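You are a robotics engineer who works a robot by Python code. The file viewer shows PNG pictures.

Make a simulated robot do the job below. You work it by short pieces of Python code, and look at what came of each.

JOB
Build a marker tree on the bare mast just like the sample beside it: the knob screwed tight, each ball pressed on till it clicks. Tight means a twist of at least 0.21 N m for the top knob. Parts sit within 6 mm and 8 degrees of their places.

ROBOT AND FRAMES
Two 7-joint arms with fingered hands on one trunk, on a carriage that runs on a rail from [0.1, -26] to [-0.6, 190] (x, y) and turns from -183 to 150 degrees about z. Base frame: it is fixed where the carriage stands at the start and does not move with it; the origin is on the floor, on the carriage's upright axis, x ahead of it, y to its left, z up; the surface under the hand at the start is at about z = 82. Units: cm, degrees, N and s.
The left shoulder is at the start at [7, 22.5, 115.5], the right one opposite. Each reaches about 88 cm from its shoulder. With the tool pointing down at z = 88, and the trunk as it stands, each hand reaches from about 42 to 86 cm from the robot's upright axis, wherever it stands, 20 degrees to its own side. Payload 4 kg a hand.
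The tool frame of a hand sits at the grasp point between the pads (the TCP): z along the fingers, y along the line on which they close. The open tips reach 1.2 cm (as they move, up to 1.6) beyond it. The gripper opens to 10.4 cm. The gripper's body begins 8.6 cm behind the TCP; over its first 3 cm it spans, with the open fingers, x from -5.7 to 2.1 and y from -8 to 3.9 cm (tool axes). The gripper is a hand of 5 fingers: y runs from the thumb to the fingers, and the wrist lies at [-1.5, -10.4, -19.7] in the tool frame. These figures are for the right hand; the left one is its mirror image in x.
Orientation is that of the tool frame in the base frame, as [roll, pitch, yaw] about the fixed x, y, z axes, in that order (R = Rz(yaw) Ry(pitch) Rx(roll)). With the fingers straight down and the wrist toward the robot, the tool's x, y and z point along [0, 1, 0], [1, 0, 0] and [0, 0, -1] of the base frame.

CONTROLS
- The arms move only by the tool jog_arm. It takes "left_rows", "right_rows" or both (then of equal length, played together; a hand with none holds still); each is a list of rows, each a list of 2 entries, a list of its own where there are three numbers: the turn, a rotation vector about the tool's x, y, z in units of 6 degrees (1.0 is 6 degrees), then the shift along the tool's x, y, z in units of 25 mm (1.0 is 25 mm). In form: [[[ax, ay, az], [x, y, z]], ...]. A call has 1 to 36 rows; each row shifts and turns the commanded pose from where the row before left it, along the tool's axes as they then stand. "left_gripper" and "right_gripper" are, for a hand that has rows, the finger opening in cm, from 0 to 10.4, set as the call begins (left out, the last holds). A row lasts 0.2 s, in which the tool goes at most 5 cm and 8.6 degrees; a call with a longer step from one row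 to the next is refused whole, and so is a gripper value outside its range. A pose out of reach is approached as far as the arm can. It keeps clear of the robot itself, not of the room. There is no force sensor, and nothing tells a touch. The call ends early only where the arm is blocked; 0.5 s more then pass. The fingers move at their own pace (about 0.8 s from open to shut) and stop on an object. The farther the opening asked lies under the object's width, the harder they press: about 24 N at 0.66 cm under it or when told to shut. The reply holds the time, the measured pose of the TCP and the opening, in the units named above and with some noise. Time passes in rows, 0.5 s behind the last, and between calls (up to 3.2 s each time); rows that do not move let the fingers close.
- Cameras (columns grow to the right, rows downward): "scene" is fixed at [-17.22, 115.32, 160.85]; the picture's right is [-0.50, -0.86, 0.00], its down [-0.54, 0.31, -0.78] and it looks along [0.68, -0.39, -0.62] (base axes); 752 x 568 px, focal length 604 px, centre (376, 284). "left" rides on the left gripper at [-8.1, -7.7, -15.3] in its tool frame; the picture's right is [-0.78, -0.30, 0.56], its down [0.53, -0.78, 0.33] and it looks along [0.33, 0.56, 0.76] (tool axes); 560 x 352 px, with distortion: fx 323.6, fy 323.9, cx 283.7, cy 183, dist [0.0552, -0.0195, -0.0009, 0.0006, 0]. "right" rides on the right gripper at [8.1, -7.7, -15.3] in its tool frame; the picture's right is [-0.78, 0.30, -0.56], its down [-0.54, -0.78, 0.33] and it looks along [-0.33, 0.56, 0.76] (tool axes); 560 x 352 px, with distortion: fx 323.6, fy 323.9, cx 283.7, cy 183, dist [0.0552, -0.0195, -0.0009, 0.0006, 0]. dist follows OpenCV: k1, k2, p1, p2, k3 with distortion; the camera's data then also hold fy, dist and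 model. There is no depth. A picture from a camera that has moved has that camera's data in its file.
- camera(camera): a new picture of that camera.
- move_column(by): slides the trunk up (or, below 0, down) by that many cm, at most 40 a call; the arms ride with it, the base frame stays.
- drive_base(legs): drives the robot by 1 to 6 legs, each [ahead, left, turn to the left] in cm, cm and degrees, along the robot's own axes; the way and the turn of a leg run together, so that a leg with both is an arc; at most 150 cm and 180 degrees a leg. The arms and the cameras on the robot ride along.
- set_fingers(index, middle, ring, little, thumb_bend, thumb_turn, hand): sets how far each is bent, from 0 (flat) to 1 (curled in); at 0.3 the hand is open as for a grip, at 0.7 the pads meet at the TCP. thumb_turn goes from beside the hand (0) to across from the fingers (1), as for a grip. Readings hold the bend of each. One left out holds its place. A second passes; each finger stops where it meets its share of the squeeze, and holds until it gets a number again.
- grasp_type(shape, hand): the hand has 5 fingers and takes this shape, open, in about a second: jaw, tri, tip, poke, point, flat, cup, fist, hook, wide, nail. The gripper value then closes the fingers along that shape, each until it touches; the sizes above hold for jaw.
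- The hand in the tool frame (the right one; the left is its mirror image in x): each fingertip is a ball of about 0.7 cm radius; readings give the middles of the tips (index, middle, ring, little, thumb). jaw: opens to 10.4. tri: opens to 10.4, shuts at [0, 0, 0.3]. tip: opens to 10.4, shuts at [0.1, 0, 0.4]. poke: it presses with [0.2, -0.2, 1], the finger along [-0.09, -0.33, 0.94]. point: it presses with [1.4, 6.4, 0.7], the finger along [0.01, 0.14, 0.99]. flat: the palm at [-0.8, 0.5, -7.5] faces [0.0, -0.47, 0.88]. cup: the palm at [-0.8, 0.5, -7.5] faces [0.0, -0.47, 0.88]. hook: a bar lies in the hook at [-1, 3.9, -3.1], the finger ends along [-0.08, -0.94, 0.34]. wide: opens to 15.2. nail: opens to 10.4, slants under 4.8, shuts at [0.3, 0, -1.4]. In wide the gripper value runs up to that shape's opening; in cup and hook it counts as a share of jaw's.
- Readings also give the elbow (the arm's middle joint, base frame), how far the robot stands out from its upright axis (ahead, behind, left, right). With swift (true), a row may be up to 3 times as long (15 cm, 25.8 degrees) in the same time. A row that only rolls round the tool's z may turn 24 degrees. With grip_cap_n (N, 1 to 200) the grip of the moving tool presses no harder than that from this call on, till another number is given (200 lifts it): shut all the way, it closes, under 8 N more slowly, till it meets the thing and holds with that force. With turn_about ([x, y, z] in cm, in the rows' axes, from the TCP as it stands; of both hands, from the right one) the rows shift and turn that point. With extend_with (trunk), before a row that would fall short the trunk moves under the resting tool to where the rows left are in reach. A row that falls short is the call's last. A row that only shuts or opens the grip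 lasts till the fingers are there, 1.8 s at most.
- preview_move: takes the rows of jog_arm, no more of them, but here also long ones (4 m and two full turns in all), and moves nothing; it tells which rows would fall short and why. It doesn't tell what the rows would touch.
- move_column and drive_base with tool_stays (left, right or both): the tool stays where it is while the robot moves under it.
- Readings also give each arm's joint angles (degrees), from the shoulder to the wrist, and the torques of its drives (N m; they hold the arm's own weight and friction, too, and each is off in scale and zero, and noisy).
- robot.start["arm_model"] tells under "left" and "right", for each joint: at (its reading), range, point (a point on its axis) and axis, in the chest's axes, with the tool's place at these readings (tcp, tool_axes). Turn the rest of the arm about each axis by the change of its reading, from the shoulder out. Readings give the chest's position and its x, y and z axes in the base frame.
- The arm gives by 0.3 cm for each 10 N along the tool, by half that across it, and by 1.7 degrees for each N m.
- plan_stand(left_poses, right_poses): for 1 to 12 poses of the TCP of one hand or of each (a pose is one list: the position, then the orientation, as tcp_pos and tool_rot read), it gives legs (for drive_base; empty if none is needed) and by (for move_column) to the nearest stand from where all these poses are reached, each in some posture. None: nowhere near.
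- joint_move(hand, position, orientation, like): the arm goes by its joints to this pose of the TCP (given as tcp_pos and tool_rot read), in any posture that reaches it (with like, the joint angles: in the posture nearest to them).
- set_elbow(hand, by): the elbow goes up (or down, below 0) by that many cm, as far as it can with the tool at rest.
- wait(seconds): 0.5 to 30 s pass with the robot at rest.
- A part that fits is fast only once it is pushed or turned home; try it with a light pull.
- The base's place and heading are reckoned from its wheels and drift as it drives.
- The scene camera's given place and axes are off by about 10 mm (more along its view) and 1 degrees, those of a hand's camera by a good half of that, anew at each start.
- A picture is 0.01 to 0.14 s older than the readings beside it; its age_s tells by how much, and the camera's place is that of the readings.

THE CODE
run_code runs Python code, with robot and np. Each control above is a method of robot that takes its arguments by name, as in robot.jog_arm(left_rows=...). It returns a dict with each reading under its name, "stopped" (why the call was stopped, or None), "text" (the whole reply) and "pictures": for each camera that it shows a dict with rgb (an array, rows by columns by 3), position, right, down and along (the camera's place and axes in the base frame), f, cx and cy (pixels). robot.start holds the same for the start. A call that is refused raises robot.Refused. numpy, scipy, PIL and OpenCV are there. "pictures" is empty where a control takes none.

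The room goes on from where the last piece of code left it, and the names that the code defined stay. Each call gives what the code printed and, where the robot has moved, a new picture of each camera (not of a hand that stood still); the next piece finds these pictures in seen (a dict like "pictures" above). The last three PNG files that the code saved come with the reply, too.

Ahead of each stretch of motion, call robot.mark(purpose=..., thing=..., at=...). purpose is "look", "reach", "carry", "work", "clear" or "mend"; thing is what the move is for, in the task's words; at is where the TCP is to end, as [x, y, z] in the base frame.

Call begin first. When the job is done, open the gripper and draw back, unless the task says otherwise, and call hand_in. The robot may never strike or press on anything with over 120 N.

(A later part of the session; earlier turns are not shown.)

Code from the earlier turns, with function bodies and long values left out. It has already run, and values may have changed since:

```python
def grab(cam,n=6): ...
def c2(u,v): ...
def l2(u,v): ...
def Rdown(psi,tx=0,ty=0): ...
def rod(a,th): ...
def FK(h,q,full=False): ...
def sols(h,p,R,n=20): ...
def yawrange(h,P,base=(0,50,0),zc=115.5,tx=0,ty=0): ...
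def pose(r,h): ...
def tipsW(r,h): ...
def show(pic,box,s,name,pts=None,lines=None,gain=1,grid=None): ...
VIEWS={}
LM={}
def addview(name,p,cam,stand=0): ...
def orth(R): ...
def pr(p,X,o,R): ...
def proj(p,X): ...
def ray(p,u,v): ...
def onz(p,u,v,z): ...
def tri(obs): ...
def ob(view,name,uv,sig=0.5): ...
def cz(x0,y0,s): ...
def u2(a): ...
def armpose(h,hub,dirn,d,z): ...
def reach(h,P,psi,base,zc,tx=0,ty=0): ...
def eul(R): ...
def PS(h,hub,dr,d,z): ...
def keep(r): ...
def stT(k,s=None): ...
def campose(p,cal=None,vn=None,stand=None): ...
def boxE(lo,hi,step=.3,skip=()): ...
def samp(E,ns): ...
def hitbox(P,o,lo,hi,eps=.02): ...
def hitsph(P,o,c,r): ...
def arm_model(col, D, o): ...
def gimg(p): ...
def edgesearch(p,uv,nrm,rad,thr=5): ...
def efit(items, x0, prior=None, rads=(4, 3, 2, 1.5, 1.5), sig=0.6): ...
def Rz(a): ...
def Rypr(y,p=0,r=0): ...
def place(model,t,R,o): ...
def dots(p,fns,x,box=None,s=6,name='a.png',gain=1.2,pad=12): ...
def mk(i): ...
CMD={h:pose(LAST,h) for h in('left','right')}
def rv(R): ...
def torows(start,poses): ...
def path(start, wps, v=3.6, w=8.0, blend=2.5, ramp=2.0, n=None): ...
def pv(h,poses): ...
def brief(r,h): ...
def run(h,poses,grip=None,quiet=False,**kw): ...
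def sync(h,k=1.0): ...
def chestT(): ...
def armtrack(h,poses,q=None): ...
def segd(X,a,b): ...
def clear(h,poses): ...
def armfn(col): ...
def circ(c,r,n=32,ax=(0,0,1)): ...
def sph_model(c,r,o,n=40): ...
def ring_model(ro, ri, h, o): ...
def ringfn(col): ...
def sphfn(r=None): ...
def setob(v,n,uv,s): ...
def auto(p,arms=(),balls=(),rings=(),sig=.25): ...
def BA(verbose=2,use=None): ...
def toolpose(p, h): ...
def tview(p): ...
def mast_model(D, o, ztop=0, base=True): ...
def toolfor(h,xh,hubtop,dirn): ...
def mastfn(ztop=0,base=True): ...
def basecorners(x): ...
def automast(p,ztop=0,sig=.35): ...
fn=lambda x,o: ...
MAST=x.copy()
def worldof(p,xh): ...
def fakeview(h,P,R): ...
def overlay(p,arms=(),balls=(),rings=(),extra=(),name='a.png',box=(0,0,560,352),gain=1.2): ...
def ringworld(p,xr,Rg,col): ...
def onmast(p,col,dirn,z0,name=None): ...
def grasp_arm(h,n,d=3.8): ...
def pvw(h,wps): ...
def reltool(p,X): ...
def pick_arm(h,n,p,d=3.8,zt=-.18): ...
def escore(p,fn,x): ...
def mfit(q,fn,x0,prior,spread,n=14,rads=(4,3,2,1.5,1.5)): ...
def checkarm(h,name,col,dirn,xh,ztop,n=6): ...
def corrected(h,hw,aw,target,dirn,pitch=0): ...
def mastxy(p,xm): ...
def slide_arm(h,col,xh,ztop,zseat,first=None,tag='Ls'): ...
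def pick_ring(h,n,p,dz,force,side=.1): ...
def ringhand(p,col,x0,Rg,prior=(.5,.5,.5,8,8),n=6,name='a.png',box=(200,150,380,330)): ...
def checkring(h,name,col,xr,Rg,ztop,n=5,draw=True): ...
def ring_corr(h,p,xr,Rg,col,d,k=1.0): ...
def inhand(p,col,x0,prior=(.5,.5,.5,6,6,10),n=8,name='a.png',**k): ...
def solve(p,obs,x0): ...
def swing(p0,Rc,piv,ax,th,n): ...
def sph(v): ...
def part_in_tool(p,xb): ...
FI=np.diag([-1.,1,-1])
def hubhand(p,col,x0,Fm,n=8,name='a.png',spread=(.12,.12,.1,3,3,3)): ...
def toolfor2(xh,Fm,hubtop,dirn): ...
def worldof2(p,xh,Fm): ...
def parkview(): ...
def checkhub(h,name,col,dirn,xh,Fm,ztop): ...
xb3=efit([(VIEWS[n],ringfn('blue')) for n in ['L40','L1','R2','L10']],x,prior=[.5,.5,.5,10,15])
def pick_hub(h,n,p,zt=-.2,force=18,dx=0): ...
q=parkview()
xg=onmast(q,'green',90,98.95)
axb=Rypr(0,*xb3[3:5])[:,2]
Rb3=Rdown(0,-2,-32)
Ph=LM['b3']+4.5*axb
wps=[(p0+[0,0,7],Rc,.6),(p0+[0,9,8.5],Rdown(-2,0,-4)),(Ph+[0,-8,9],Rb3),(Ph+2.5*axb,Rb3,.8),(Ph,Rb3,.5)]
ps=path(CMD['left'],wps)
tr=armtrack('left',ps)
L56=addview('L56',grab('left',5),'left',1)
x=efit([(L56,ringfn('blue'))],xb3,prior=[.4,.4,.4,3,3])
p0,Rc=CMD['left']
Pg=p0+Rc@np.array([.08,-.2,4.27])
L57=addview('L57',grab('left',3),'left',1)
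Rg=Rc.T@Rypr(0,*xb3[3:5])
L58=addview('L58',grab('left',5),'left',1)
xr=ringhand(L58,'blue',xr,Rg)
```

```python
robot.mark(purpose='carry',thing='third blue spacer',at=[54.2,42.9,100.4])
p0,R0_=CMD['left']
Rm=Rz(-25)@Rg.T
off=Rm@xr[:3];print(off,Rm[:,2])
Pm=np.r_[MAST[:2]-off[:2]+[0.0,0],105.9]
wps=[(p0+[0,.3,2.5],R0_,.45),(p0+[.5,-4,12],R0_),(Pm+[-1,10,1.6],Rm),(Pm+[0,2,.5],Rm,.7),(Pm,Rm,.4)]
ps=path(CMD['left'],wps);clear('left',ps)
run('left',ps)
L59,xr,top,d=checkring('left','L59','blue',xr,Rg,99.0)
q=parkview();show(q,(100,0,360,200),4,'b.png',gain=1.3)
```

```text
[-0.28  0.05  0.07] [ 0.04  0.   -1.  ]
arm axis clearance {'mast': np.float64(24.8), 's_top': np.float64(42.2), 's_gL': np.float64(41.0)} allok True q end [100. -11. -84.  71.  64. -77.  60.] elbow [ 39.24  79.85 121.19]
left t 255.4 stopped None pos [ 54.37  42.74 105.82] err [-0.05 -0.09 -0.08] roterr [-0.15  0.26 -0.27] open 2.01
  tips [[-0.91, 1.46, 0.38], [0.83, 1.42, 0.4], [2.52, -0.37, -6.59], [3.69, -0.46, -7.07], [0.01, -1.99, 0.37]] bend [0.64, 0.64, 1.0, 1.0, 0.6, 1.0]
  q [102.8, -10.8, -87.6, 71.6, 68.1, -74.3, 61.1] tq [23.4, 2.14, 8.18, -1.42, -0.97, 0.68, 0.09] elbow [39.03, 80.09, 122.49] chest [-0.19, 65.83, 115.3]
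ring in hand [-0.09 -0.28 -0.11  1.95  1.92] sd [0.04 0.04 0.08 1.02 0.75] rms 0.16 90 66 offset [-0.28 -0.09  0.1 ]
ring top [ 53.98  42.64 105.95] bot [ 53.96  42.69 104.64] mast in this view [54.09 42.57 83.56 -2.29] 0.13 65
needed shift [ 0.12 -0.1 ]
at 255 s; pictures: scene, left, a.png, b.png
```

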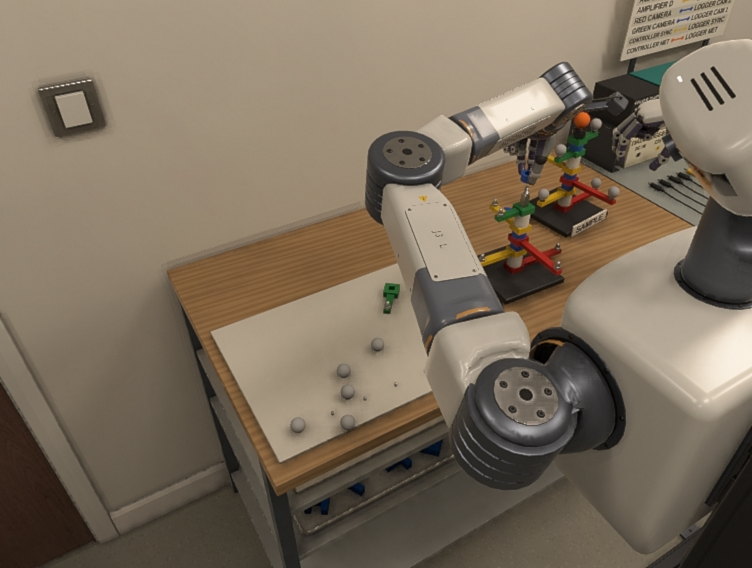

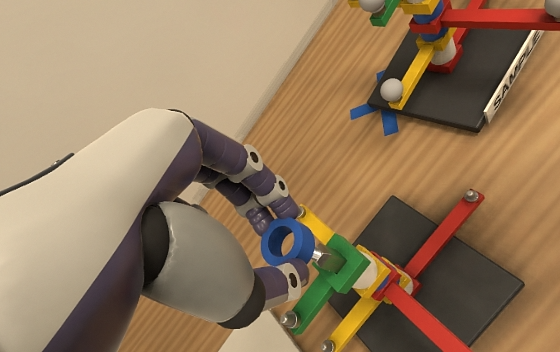

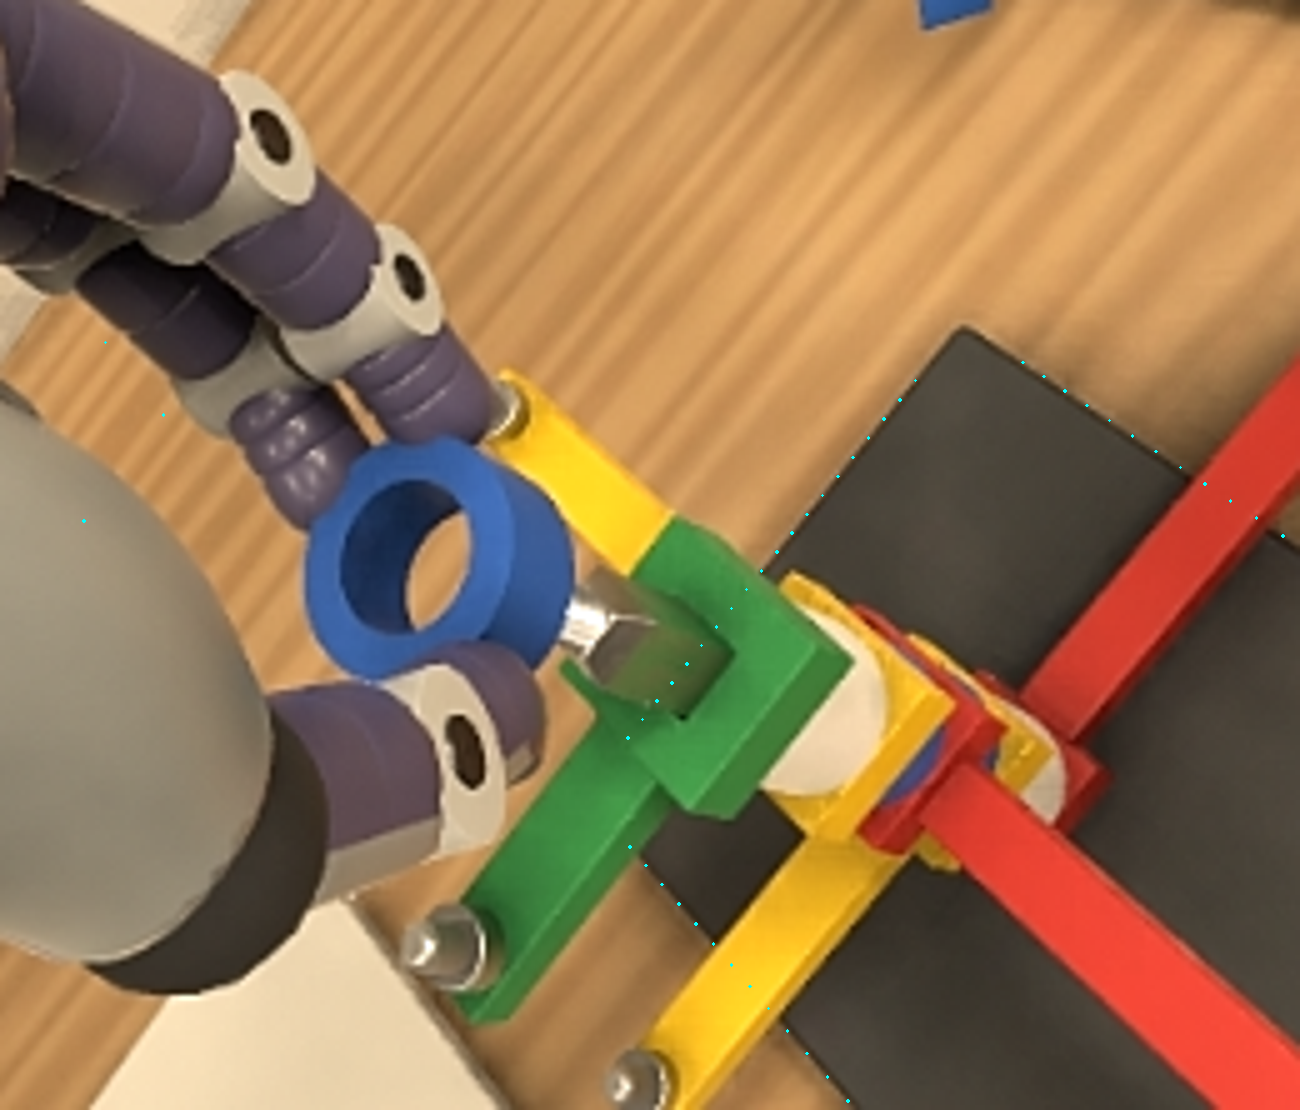

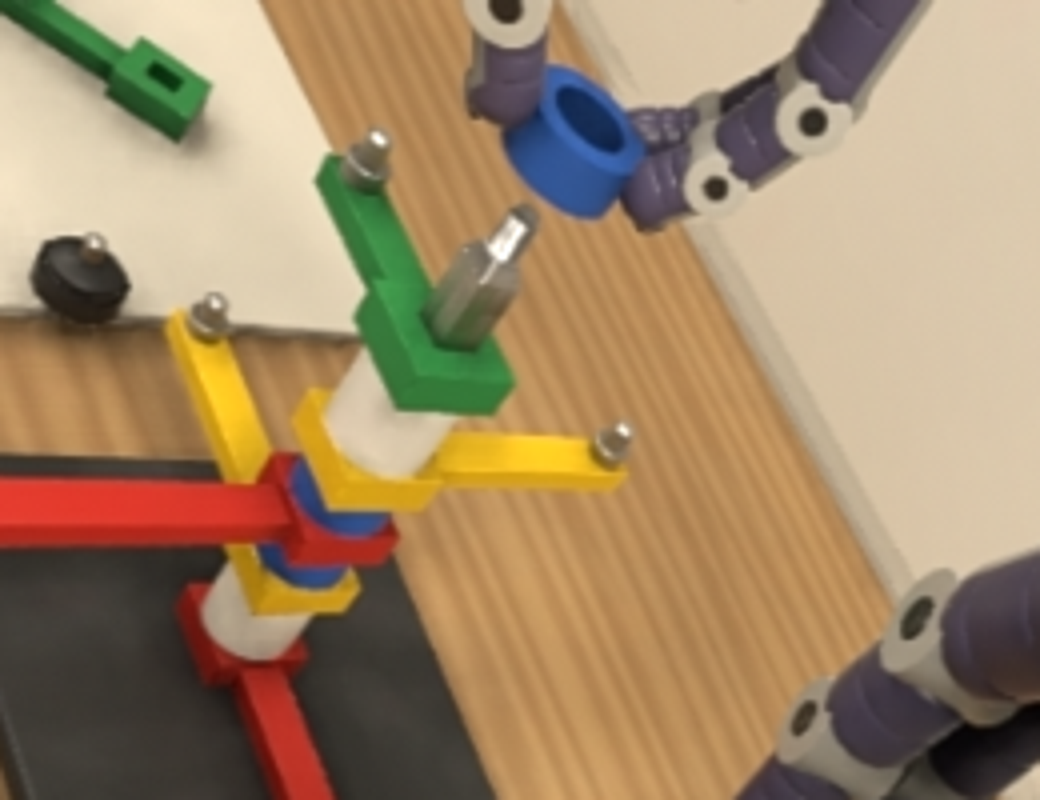

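```python
Pc,Rc=ring_corr('left',L59,xr,Rg,'blue',d+[0,.04,0])
print(Pc,rv(Rc@CMD['left'][1].T))
ps=path(CMD['left'],[(Pc+[0,0,-1.2],Rc,.3),(Pc+[0,0,-3.0],Rc,.25),(np.r_[Pc[:2],100.35],Rc,.16)])
run('left',ps)
L60=addview('L60',grab('left',5),'left',1);xr=ringhand(L60,'blue',xr,Rg);print(ringworld(L60,xr,Rg,'blue'))
q=parkview();show(q,(100,0,360,200),4,'b.png',gain=1.3)
p0,Rc=CMD['left']
for psi in (-129.8,50.2):
    Rgn=Rdown(psi);Ph=LM['g1hub']+[0,0,4.5]
    wps=[(p0+[0,0,5.5],Rc,.6),(p0+[1,9,6.5],Rdown(-25+(psi+25)*.3)),(Ph+[0,-4,8],Rdown(-25+(psi+25)*.85)),(Ph+[0,0,2.5],Rgn,.8),(Ph,Rgn,.5)]
    ps=path(CMD['left'],wps+[(Ph-[0,0,4.6],Rgn)]);print(psi,len(ps));clear('left',ps)
    pvw('left',wps+[(Ph-[0,0,4.7],Rgn)])
```

```text
[ 54.53  42.81 105.91] [-2.28 -0.92  0.  ]
left t 257.7 stopped None pos [ 54.48  42.84 100.37] err [-0.05  0.03  0.02] roterr [ 0.14  0.24 -0.29] open 1.87
  tips [[-0.91, 1.46, 0.38], [0.91, 1.36, 0.45], [2.52, -0.37, -6.59], [3.69, -0.46, -7.07], [0.0, -2.11, 0.34]] bend [0.64, 0.64, 1.0, 1.0, 0.6, 1.0]
  q [97.2, -9.2, -91.1, 75.7, 61.3, -70.0, 66.4] tq [22.4, 0.52, 7.74, -1.51, -0.71, 0.3, 0.03] elbow [39.78, 81.06, 119.48] chest [-0.21, 65.82, 115.3]
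ring in hand [-0.01 -0.23  0.06  2.1   1.24] sd [0.04 0.04 0.09 1.23 0.96] rms 0.16 89 50 offset [-0.23 -0.01 -0.07]
(array([ 54.29,  42.7 , 100.3 ]), array([54.27, 42.7 , 98.98]), array([0.01, 0.  , 1.  ]))
-129.8 21
arm axis clearance {'mast': np.float64(20.4), 's_top': np.float64(40.7), 's_gL': np.float64(38.6)} allok True q end [  76.    4.  -76.   33.  108.  -93. -102.] elbow [ 39.86  88.68 107.32]
every row is in reach
left fingertips at the last pose, as now bent (base frame): [[59.3, 67.5, 83.6], [60.7, 66.5, 83.6], [63.1, 66.8, 90.6], [64.1, 66.1, 91.1], [62.3, 69.7, 83.7]]
50.2 18
arm axis clearance {'mast': np.float64(18.3), 's_top': np.float64(40.7), 's_gL': np.float64(38.6)} allok True q end [  85.    5. -103.   75.   57.  -95.  123.] elbow [ 40.62  89.55 111.93]
every row is in reach
left fingertips at the last pose, as now bent (base frame): [[62.6, 68.7, 83.6], [61.1, 69.8, 83.6], [58.8, 69.4, 90.6], [57.8, 70.1, 91.1], [59.6, 66.5, 83.7]]
at 258 s; pictures: scene, left, a.png, b.png
```

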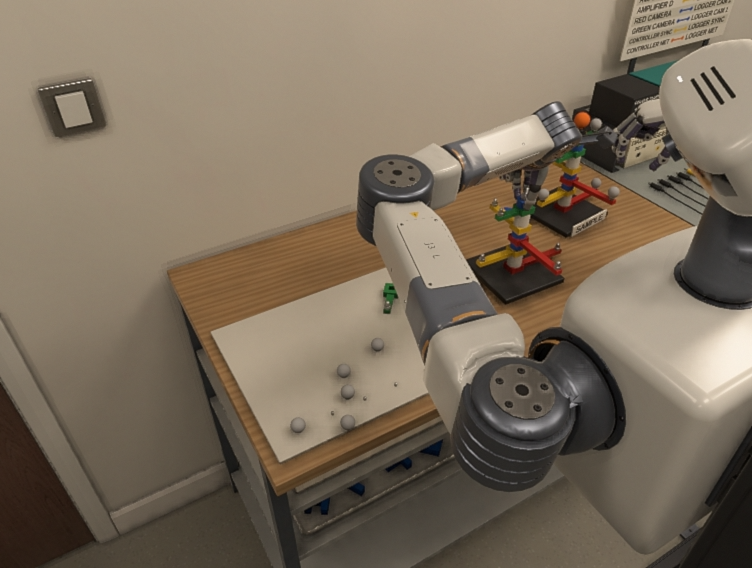

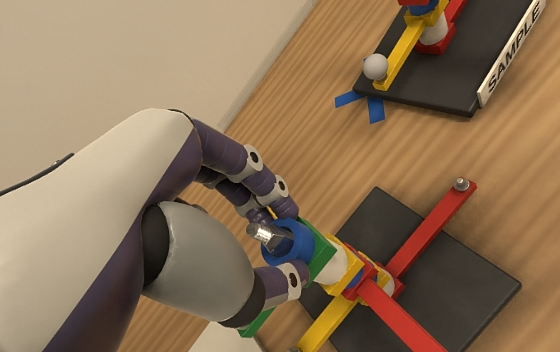

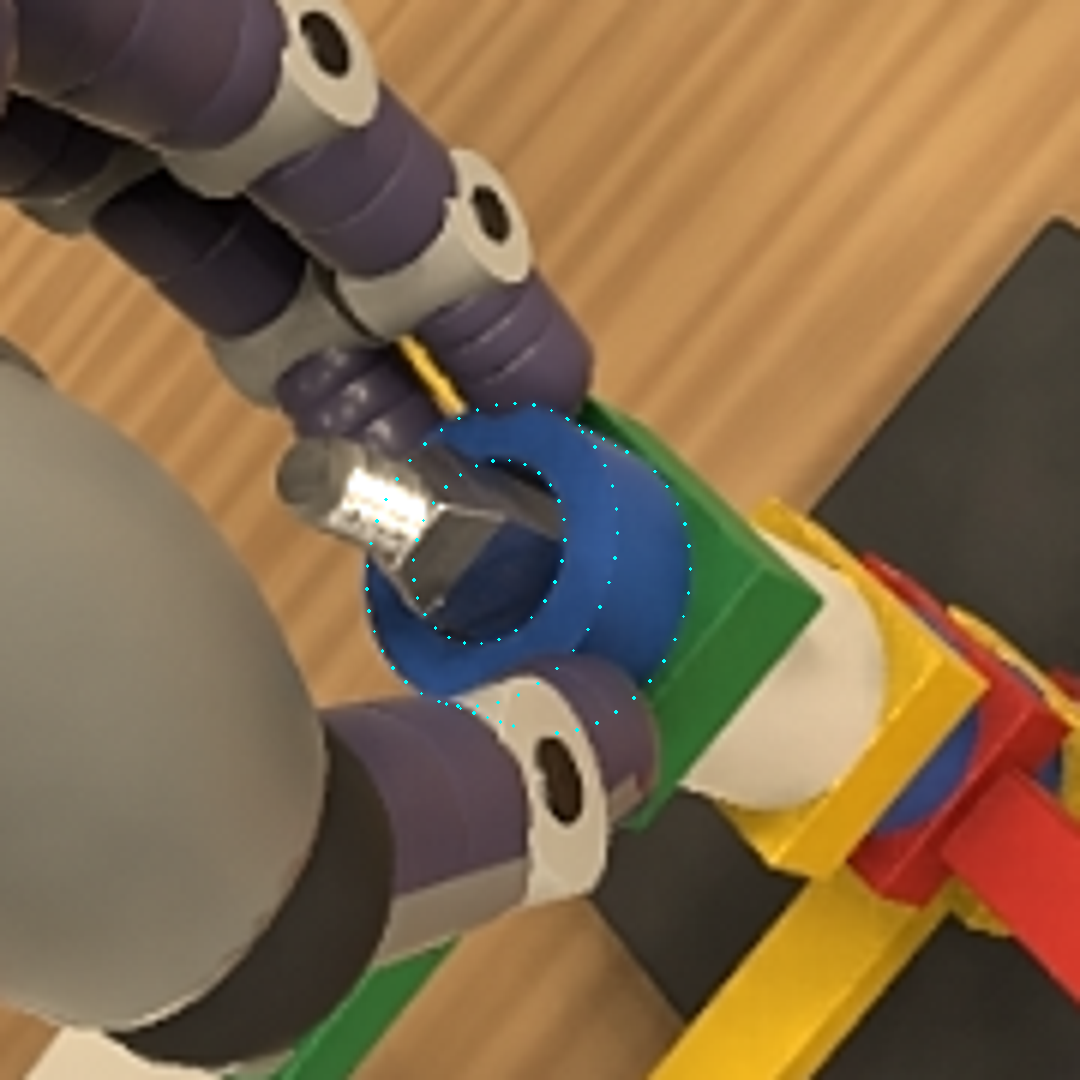

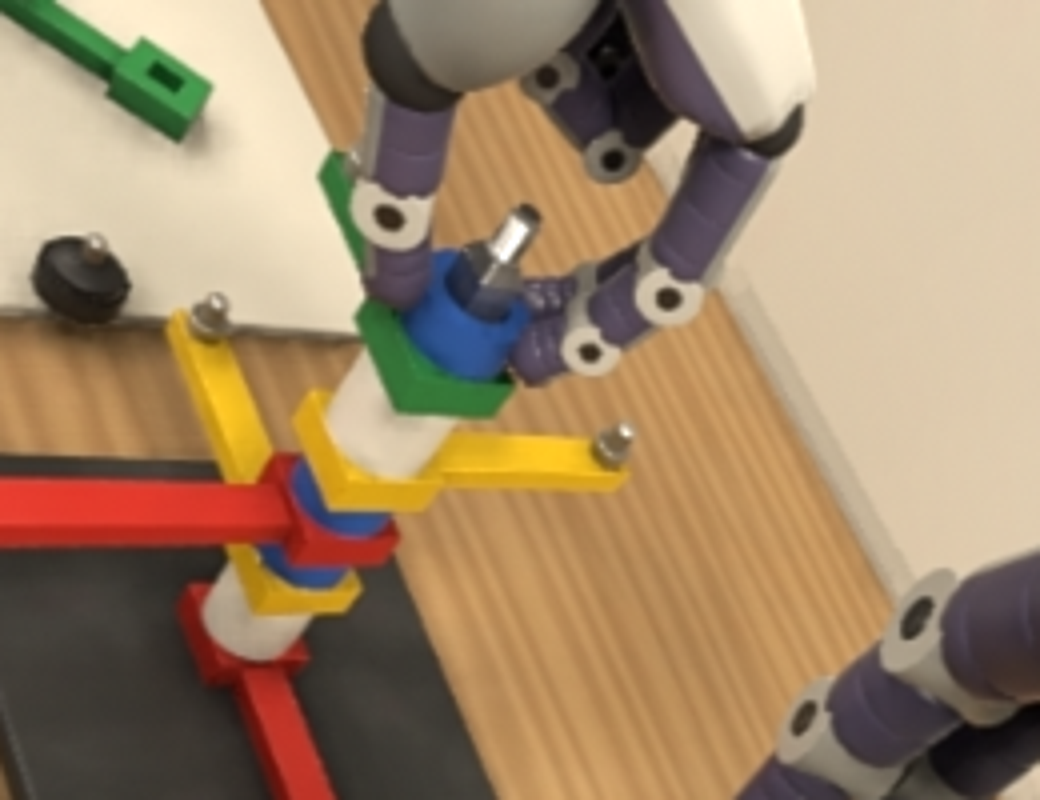

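```python
psi=-129.8;Rgn=Rdown(psi);Ph=LM['g1hub']+[0,0,4.5]
wps=[(p0+[0,0,5.5],Rc,.6),(p0+[1,9,6.5],Rdown(-25+(psi+25)*.3)),(Ph+[0,-4,8],Rdown(-25+(psi+25)*.85)),(Ph+[0,0,2.5],Rgn,.8),(Ph,Rgn,.5)]
ps=path(CMD['left'],wps)
robot.mark(purpose='clear',thing='third blue spacer',at=list(np.round(p0+[0,0,5.5],1)))
run('left',[CMD['left']],grip=4.4,quiet=True)
robot.mark(purpose='reach',thing='second green arm',at=list(np.round(LM['g1hub'],1)))
run('left',ps)
L61=addview('L61',grab('left',5),'left',1)
overlay(L61,arms=['g1'],balls=['orange','ball6'],name='a.png')
q=parkview();show(q,(100,0,360,200),4,'b.png',gain=1.3)
```

```text
left t 263.6 stopped None pos [60.92 68.23 88.67] err [-0.04  0.03 -0.06] roterr [-0.37  0.18 -0.4 ] open 4.31
  tips [[-0.87, 2.91, 0.41], [0.93, 2.89, 0.46], [2.44, -0.62, -5.47], [3.51, -0.92, -6.29], [-0.03, -2.98, 0.25]] bend [0.53, 0.53, 0.95, 0.96, 0.53, 1.0]
  q [78.6, 5.5, -74.4, 37.3, 108.6, -95.6, -98.4] tq [29.45, -0.51, 5.48, 0.56, 0.74, -0.01, 0.03] elbow [40.24, 90.01, 109.07] chest [-0.26, 65.82, 115.42]
at 264 s; pictures: scene, left, a.png, b.png
```

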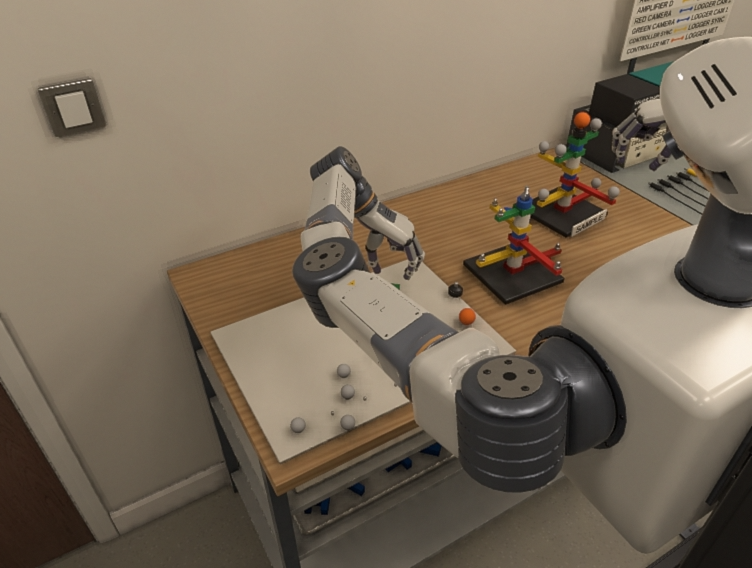

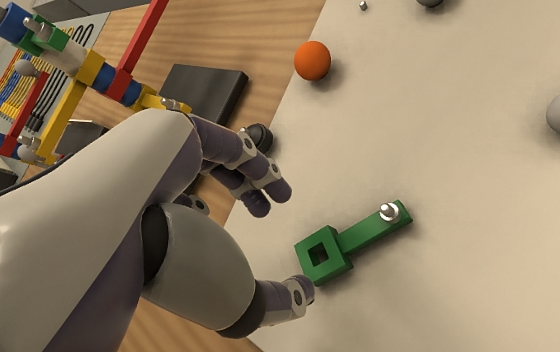

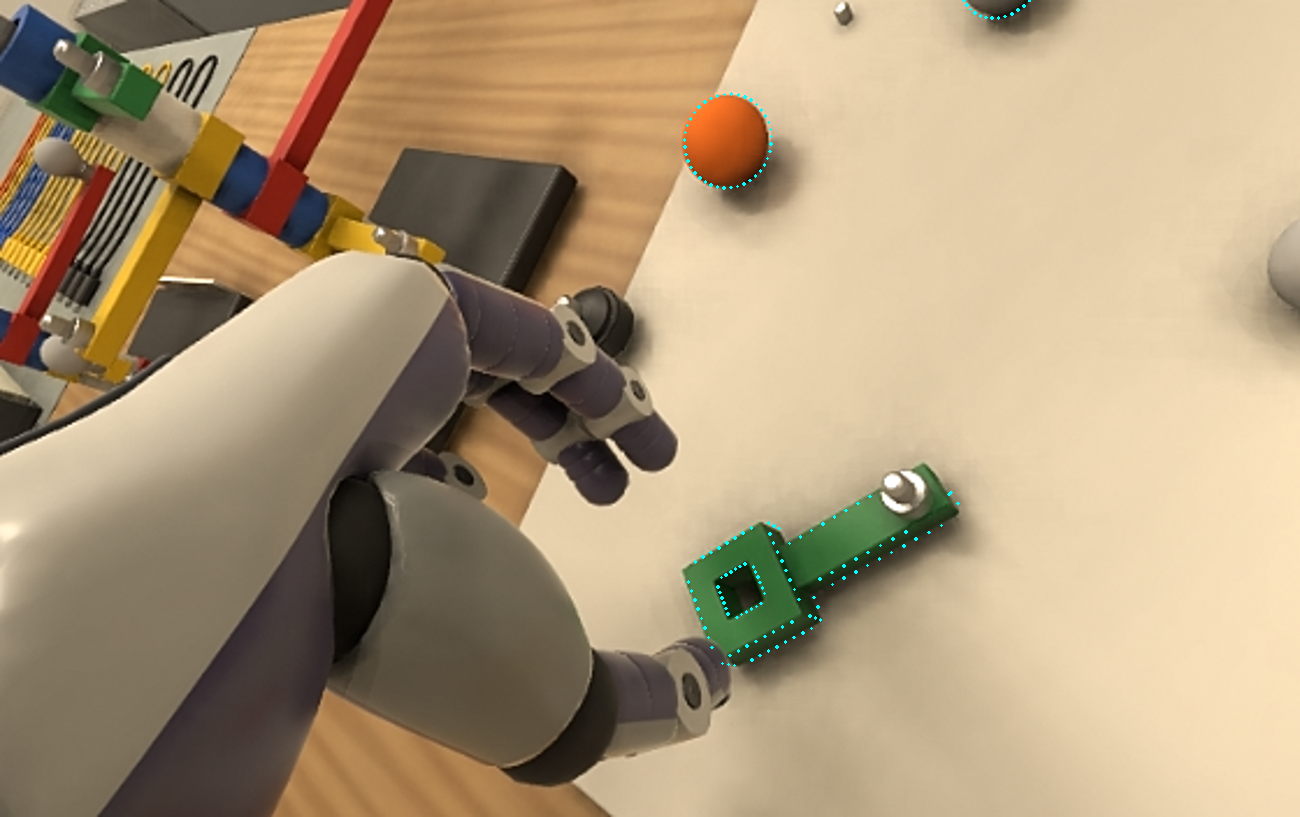

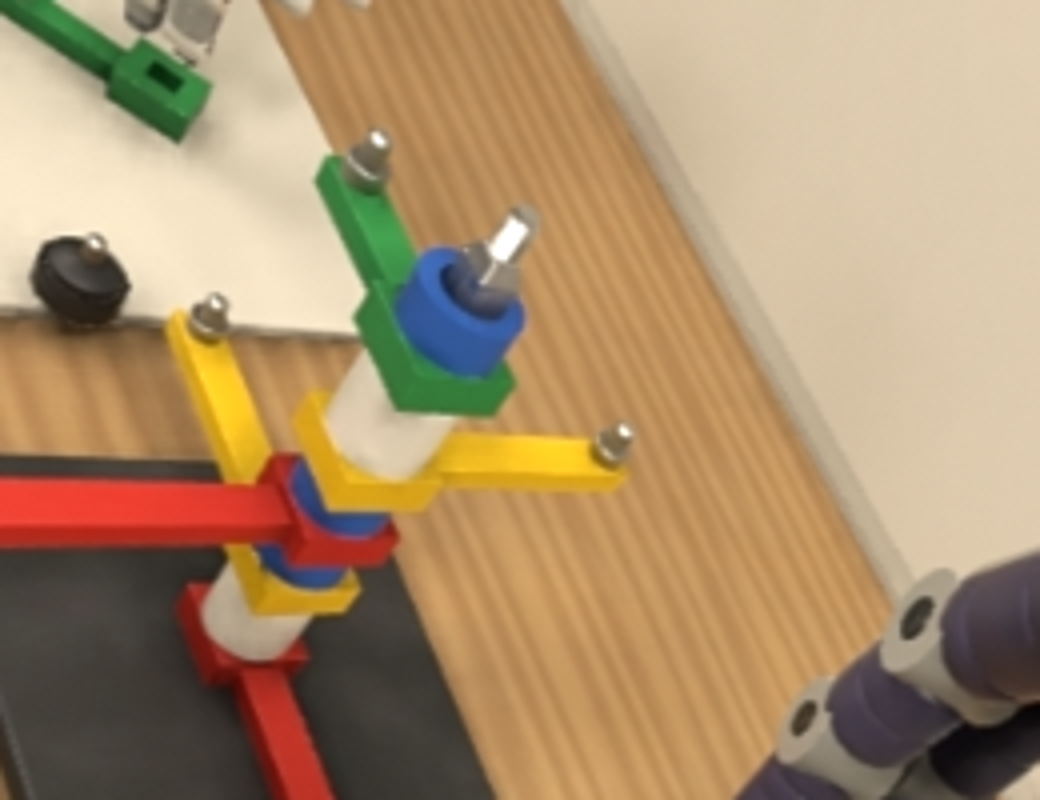

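```python
auto(L61,arms=['g1'],balls=['orange']);BA(0)
Pg=pick_hub('left','g1',L61,zt=-.1)
L62=addview('L62',grab('left',5),'left',1)
xh=hubhand(L62,'green',np.r_[0,0,-.1,0,0,0],FI);print(worldof2(L62,xh,FI))
```

```text
L61 [('g1', 0.16, 107.0, 140.6), ('orange', 0.12, 44.0, 1.59)]
move [ 0.13  0.13 -4.62] to [61.09 68.34 84.12]
left t 265.1 stopped None pos [61.1  68.36 84.05] err [ 0.01  0.02 -0.07] roterr [-0.29  0.12 -0.5 ] open 4.31
  tips [[-0.87, 2.91, 0.41], [0.93, 2.89, 0.46], [2.44, -0.62, -5.47], [3.51, -0.92, -6.29], [-0.03, -2.98, 0.25]] bend [0.53, 0.53, 0.95, 0.96, 0.53, 1.0]
  q [75.2, 3.1, -74.5, 31.6, 106.2, -93.6, -103.5] tq [29.27, -0.59, 4.74, 0.87, 0.82, -0.12, 0.01] elbow [39.88, 88.41, 107.62] chest [-0.25, 65.82, 115.42]
left t 266.7 stopped None pos [61.11 68.38 84.07] err [ 0.02  0.04 -0.05] roterr [-0.29  0.12 -0.5 ] open 2.25
  tips [[-0.81, 1.77, 0.39], [0.91, 1.72, 0.33], [2.51, -0.8, -6.0], [3.62, -0.81, -6.57], [0.02, -2.17, 0.37]] bend [0.61, 0.62, 0.98, 1.0, 0.59, 1.0]
  q [75.2, 3.1, -74.5, 31.6, 106.2, -93.6, -103.5] tq [29.39, -0.74, 4.93, 0.8, 0.88, -0.25, 0.08] elbow [39.88, 88.41, 107.62] chest [-0.26, 65.82, 115.42]
in hand [-0.03 -0.18 -0.1   2.22  0.11 -2.55] rms 0.11 98 68
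(array([60.93, 68.35, 84.17]), array([141.82,   0.15,  -2.05]))
at 267 s; pictures: scene, left, a.png
```

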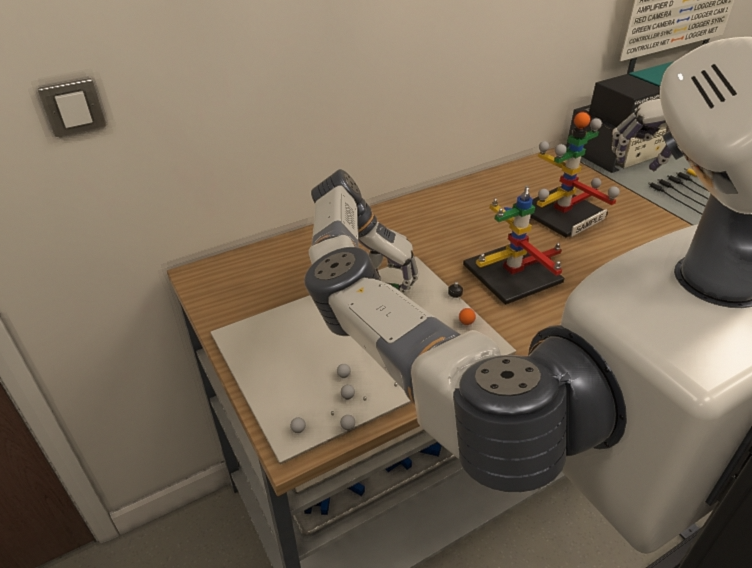

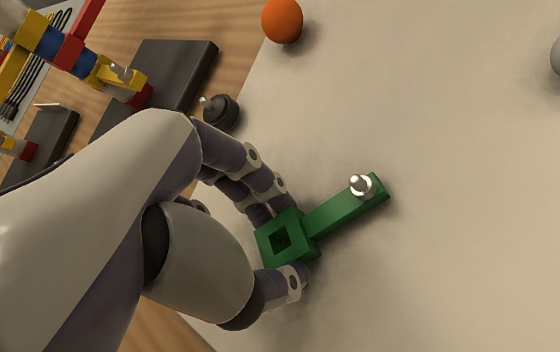

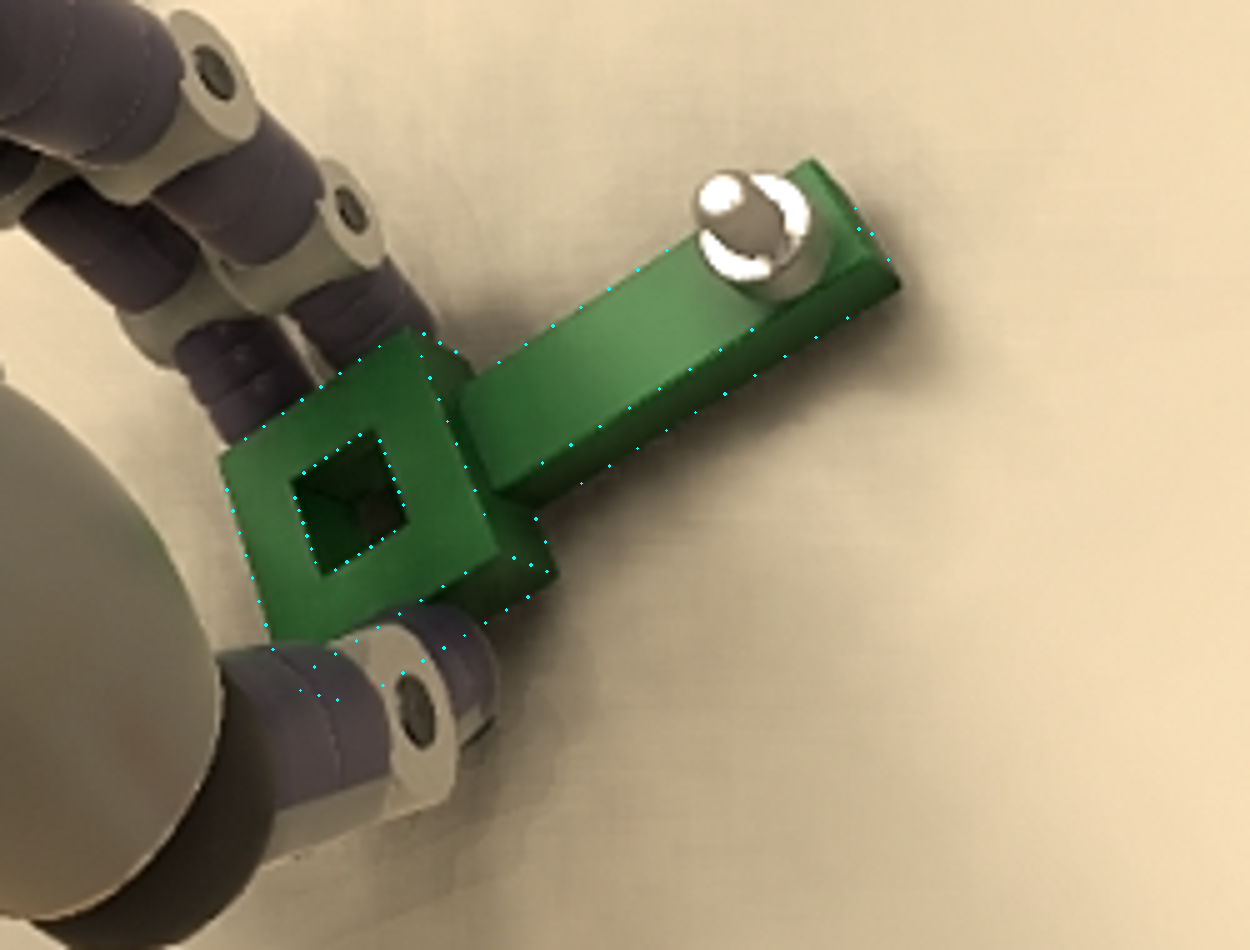

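```python
robot.mark(purpose='carry',thing='second green arm',at=[54.2,42.9,101.8])
p0,R0_=CMD['left'];Fm=FI
Pm,Rm=toolfor2(np.r_[xh[:3],2.0,0,-1],Fm,np.r_[MAST[0]+.03,MAST[1]-.05,106.3],MAST[3]-90)
wps=[(p0+[0,0,2],R0_,.4),(p0+[-1,-2,13],Rdown(-90)),(Pm+[1.5,10,1.6],Rdown(-30)),(Pm+[0,2,.5],Rm,.7),(Pm,Rm,.4)]
ps=path(CMD['left'],wps);clear('left',ps);pvw('left',wps+[(Pm-[0,0,4.5],Rm)])
run('left',ps)
L63,xh,hw,aw,mx=checkhub('left','L63','green',-90,xh,Fm,100.4)
```

```text
arm axis clearance {'mast': np.float64(25.1), 's_top': np.float64(40.6), 's_gL': np.float64(39.9)} allok True q end [104. -17. -87.  65.  65. -86.  78.] elbow [ 37.75  76.57 123.04]
every row is in reach
left fingertips at the last pose, as now bent (base frame): [[56.0, 41.9, 101.3], [56.1, 43.6, 101.3], [53.7, 45.4, 107.7], [53.7, 46.5, 108.3], [52.1, 43.0, 101.4]]
left t 271.6 stopped None pos [ 54.32  42.84 106.22] err [-0.03 -0.02  0.01] roterr [ 0.07  0.09 -0.35] open 2.23
  tips [[-0.81, 1.77, 0.39], [0.91, 1.72, 0.33], [2.62, -0.5, -6.61], [3.72, -0.49, -7.08], [0.02, -2.17, 0.37]] bend [0.61, 0.62, 1.0, 1.0, 0.59, 1.0]
  q [104.1, -16.8, -87.7, 65.3, 65.9, -85.8, 77.9] tq [22.62, 2.31, 7.18, -1.54, -1.14, 0.41, 0.1] elbow [37.67, 76.26, 123.24] chest [-0.16, 65.78, 115.29]
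in hand [-0.02 -0.2  -0.06  1.77  0.89 -1.5 ] rms 0.16 102 75
hub [ 54.15  42.73 106.3 ] [-93.16   0.98  -0.51] mast in this view [54.13 42.68 83.63 -2.32] 0.12 80
hub-mast [0.02 0.05] dyaw -0.7073317501635472
right cam: hub [ 53.98  42.91 106.4  -93.93   0.98   0.28] 70 mast [54.   42.98 83.55 -2.18] hub-mast [-0.02 -0.06]
at 272 s; pictures: scene, left, a.png, b.png
```

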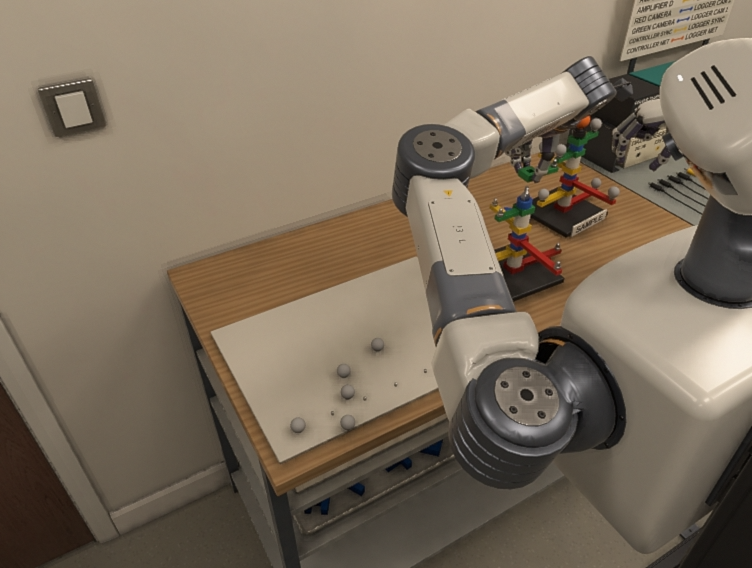

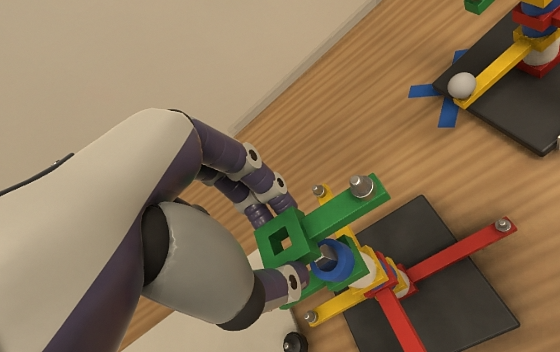

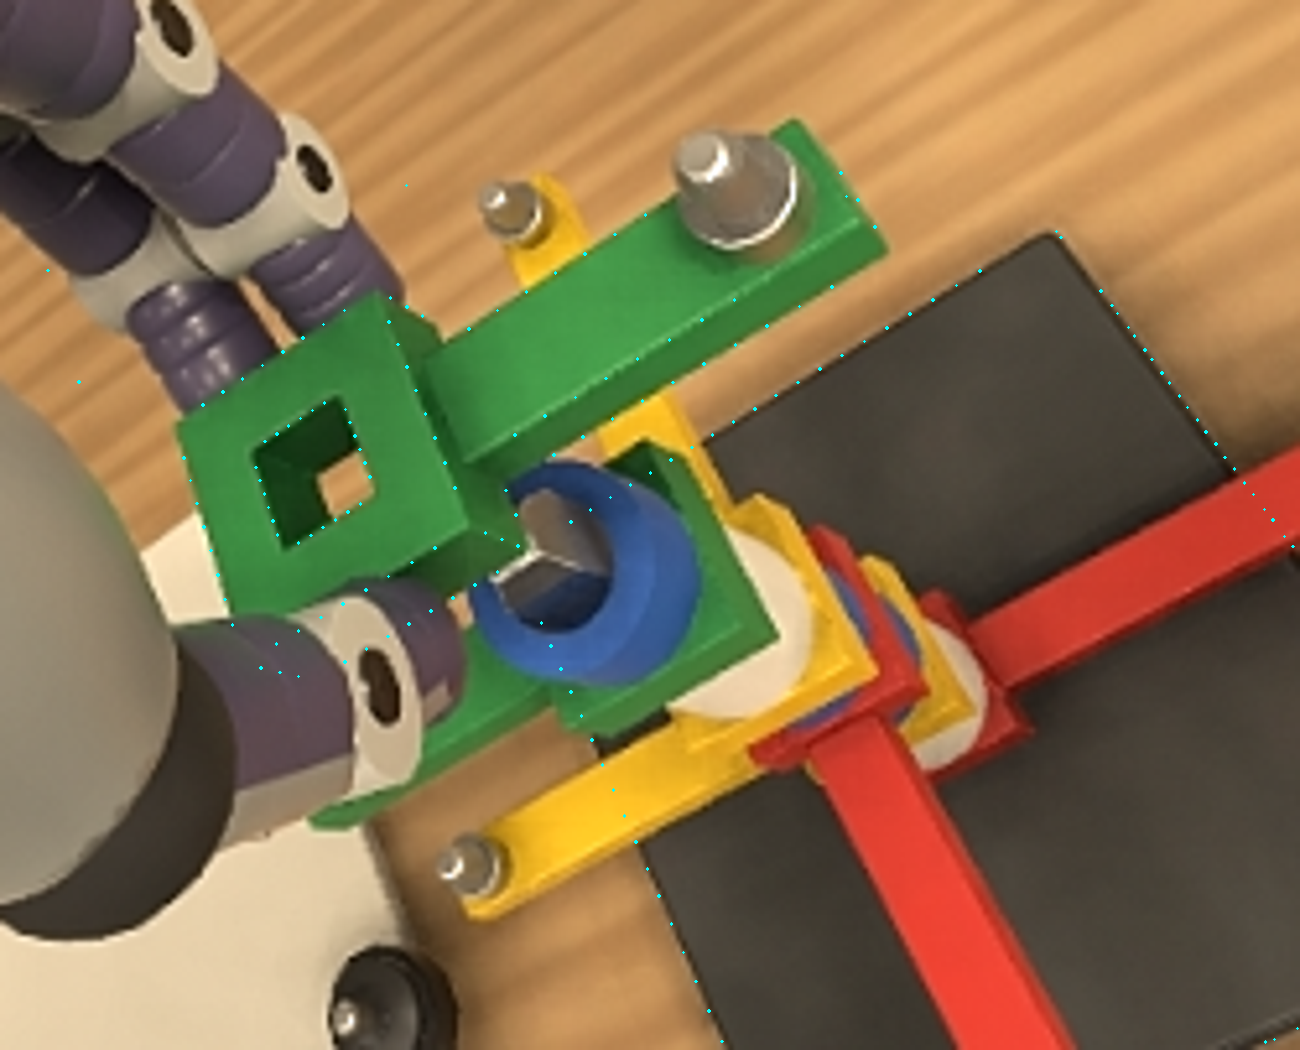

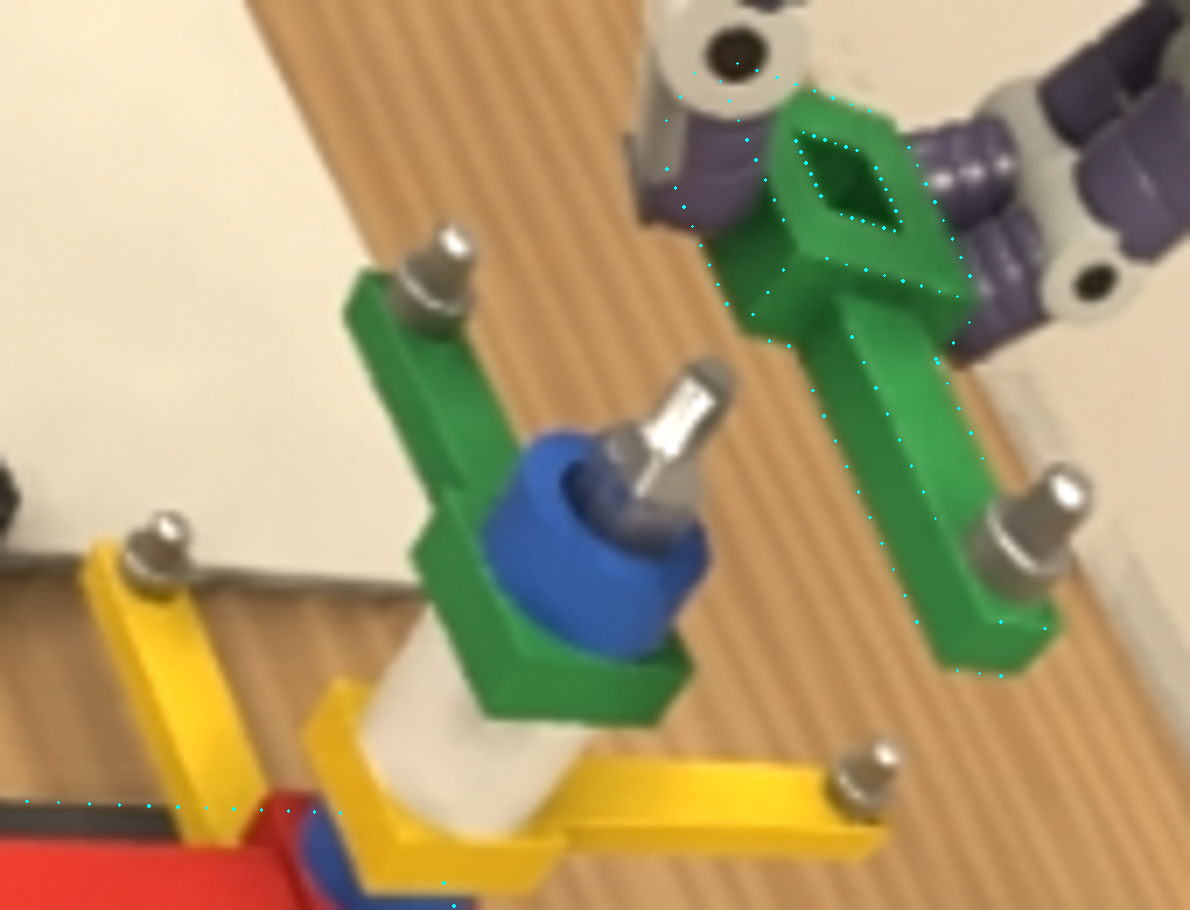

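```python
Pc,Rc=corrected('left',hw,aw,np.r_[hw[:2]+[0.02,0.02],103.1],MAST[3]-90+.2);print(Pc,rv(Rc@CMD['left'][1].T))
run('left',path(CMD['left'],[(Pc+[0,0,1.8],Rc,.25),(Pc,Rc,.2),(np.r_[Pc[:2],101.65],Rc,.12)]))
L64,xh,hw,aw,mx=checkhub('left','L64','green',-90,xh,Fm,100.4)
X=LM['knobst']-[0,0,1.5]
c=[]
for n,p in VIEWS.items():
    if p['cam']=='scene':continue
    u=proj(p,X)[0];o,R=campose(p)
    if 15<u[0]<545 and 15<u[1]<337 and (R@(X-o))[2]>0: c.append((round(np.linalg.norm(X-o),1),n,np.round(u).tolist(),round(np.degrees(np.arcsin((o-X)[2]/np.linalg.norm(X-o))))))
print(sorted(c))
```

```text
[ 54.37  42.88 103.  ] [-1.   -0.46  0.9 ]
left t 273.9 stopped None pos [ 54.36  42.87 101.8 ] err [-0.01 -0.01  0.15] roterr [ 0.25  0.21 -0.15] open 2.22
  tips [[-0.81, 1.77, 0.39], [0.91, 1.72, 0.33], [2.62, -0.5, -6.61], [3.72, -0.49, -7.08], [0.02, -2.17, 0.37]] bend [0.61, 0.62, 1.0, 1.0, 0.59, 1.0]
  q [100.4, -16.3, -91.6, 68.1, 63.1, -83.1, 83.3] tq [23.22, 0.86, 8.15, -1.08, -0.67, 0.61, 0.06] elbow [38.4, 76.74, 120.93] chest [-0.15, 65.81, 115.24]
in hand [ 0.   -0.18 -0.06  1.15  0.92 -1.28] rms 0.14 97 68
hub [ 54.16  42.79 101.8 ] [-92.62   0.08   0.17] mast in this view [54.11 42.74 83.65 -2.34] 0.12 64
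hub-mast [0.04 0.04] dyaw -0.1713761654857251
right cam: hub [ 54.11  43.05 101.76 -92.45   0.25   0.9 ] 60 mast [54.01 42.97 83.55 -2.2 ] hub-mast [0.11 0.08]
[(np.float64(19.4), 'R4', [331.0, 77.0], 48), (np.float64(19.7), 'R3', [240.0, 283.0], 49), (np.float64(27.1), 'L62', [216.0, 112.0], 33), (np.float64(28.8), 'Ls39', [215.0, 326.0], 44), (np.float64(29.8), 'L61', [254.0, 138.0], 41), (np.float64(30.0), 'R21', [394.0, 293.0], 38), (np.float64(30.5), 'R20', [383.0, 297.0], 39), (np.float64(32.1), 'Ls38', [250.0, 325.0], 50), (np.float64(33.1), 'L15', [180.0, 123.0], 37), (np.float64(33.4), 'L14', [183.0, 126.0], 38), (np.float64(35.7), 'Ls37', [280.0, 325.0], 55), (np.float64(39.7), 'L13', [304.0, 322.0], 58), (np.float64(41.8), 'L54', [272.0, 336.0], 54), (np.float64(43.2), 'L12', [321.0, 319.0], 60), (np.float64(52.0), 'R1', [259.0, 322.0], 60), (np.float64(52.7), 'R11', [106.0, 16.0], 45), (np.float64(52.7), 'R12', [107.0, 16.0], 45), (np.float64(52.7), 'R13', [107.0, 15.0], 45), (np.float64(52.7), 'R14', [107.0, 16.0], 45), (np.float64(52.7), 'R15', [107.0, 16.0], 45), (np.float64(52.7), 'R16', [107.0, 15.0], 45), (np.float64(52.7), 'R17', [107.0, 16.0], 45), (np.float64(52.7), 'R18', [106.0, 16.0], 45), (np.float64(52.7), 'R19', [106.0, 15.0], 45), (np.float64(53.6), 'RPn101', [122.0, 68.0], 42), (np.float64(53.6), 'RPn104', [122.0, 68.0], 42), (np.float64(53.6), 'RPn106', [122.0, 68.0], 42), (np.float64(53.6), 'RPn110', [122.0, 69.0], 42), (np.float64(53.6), 'RPn113', [122.0, 69.0], 42), (np.float64(53.6), 'RPn115', [122.0, 69.0], 42), (np.float64(53.6), 'RPn117', [122.0, 69.0], 42), (np.float64(53.6), 'RPn118', [122.0, 69.0], 42), (np.float64(53.6), 'RPn123', [122.0, 69.0], 42), (np.float64(53.6), 'RPn125', [122.0, 69.0], 42), (np.float64(53.6), 'RPn127', [122.0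, 69.0], 42), (np.float64(53.6), 'RPn130', [122.0, 69.0], 42), (np.float64(53.6), 'RPn132', [122.0, 69.0], 42), (np.float64(53.6), 'RPn76', [122.0, 68.0], 42), (np.float64(53.6), 'RPn78', [122.0, 68.0], 42), (np.float64(53.6), 'RPn79', [122.0, 68.0], 42), (np.float64(53.6), 'RPn83', [122.0, 68.0], 42), (np.float64(53.6), 'RPn85', [122.0, 68.0], 42), (np.float64(53.6), 'RPn87', [122.0, 68.0], 42), (np.float64(53.6), 'RPn89', [122.0, 68.0], 42), (np.float64(53.6), 'RPn93', [122.0, 68.0], 42), (np.float64(53.6), 'RPn95', [122.0, 68.0], 42), (np.float64(53.6), 'RPn97', [122.0, 68.0], 42), (np.float64(53.6), 'RPn99', [122.0, 68.0], 42), (np.float64(53.7), 'RP1', [120.0, 69.0], 42), (np.float64(53.7), 'RPn74', [120.0, 68.0], 42), (np.float64(53.8), 'RPn108', [121.0, 69.0], 42), (np.float64(55.4), 'L0', [265.0, 208.0], 49), (np.float64(56.2), 'L41', [73.0, 98.0], 15), (np.float64(56.5), 'L47', [88.0, 46.0], 16), (np.float64(57.3), 'L40', [105.0, 115.0], 20), (np.float64(57.8), 'L46', [117.0, 71.0], 21)]
at 274 s; pictures: scene, left, a.png, b.png
```

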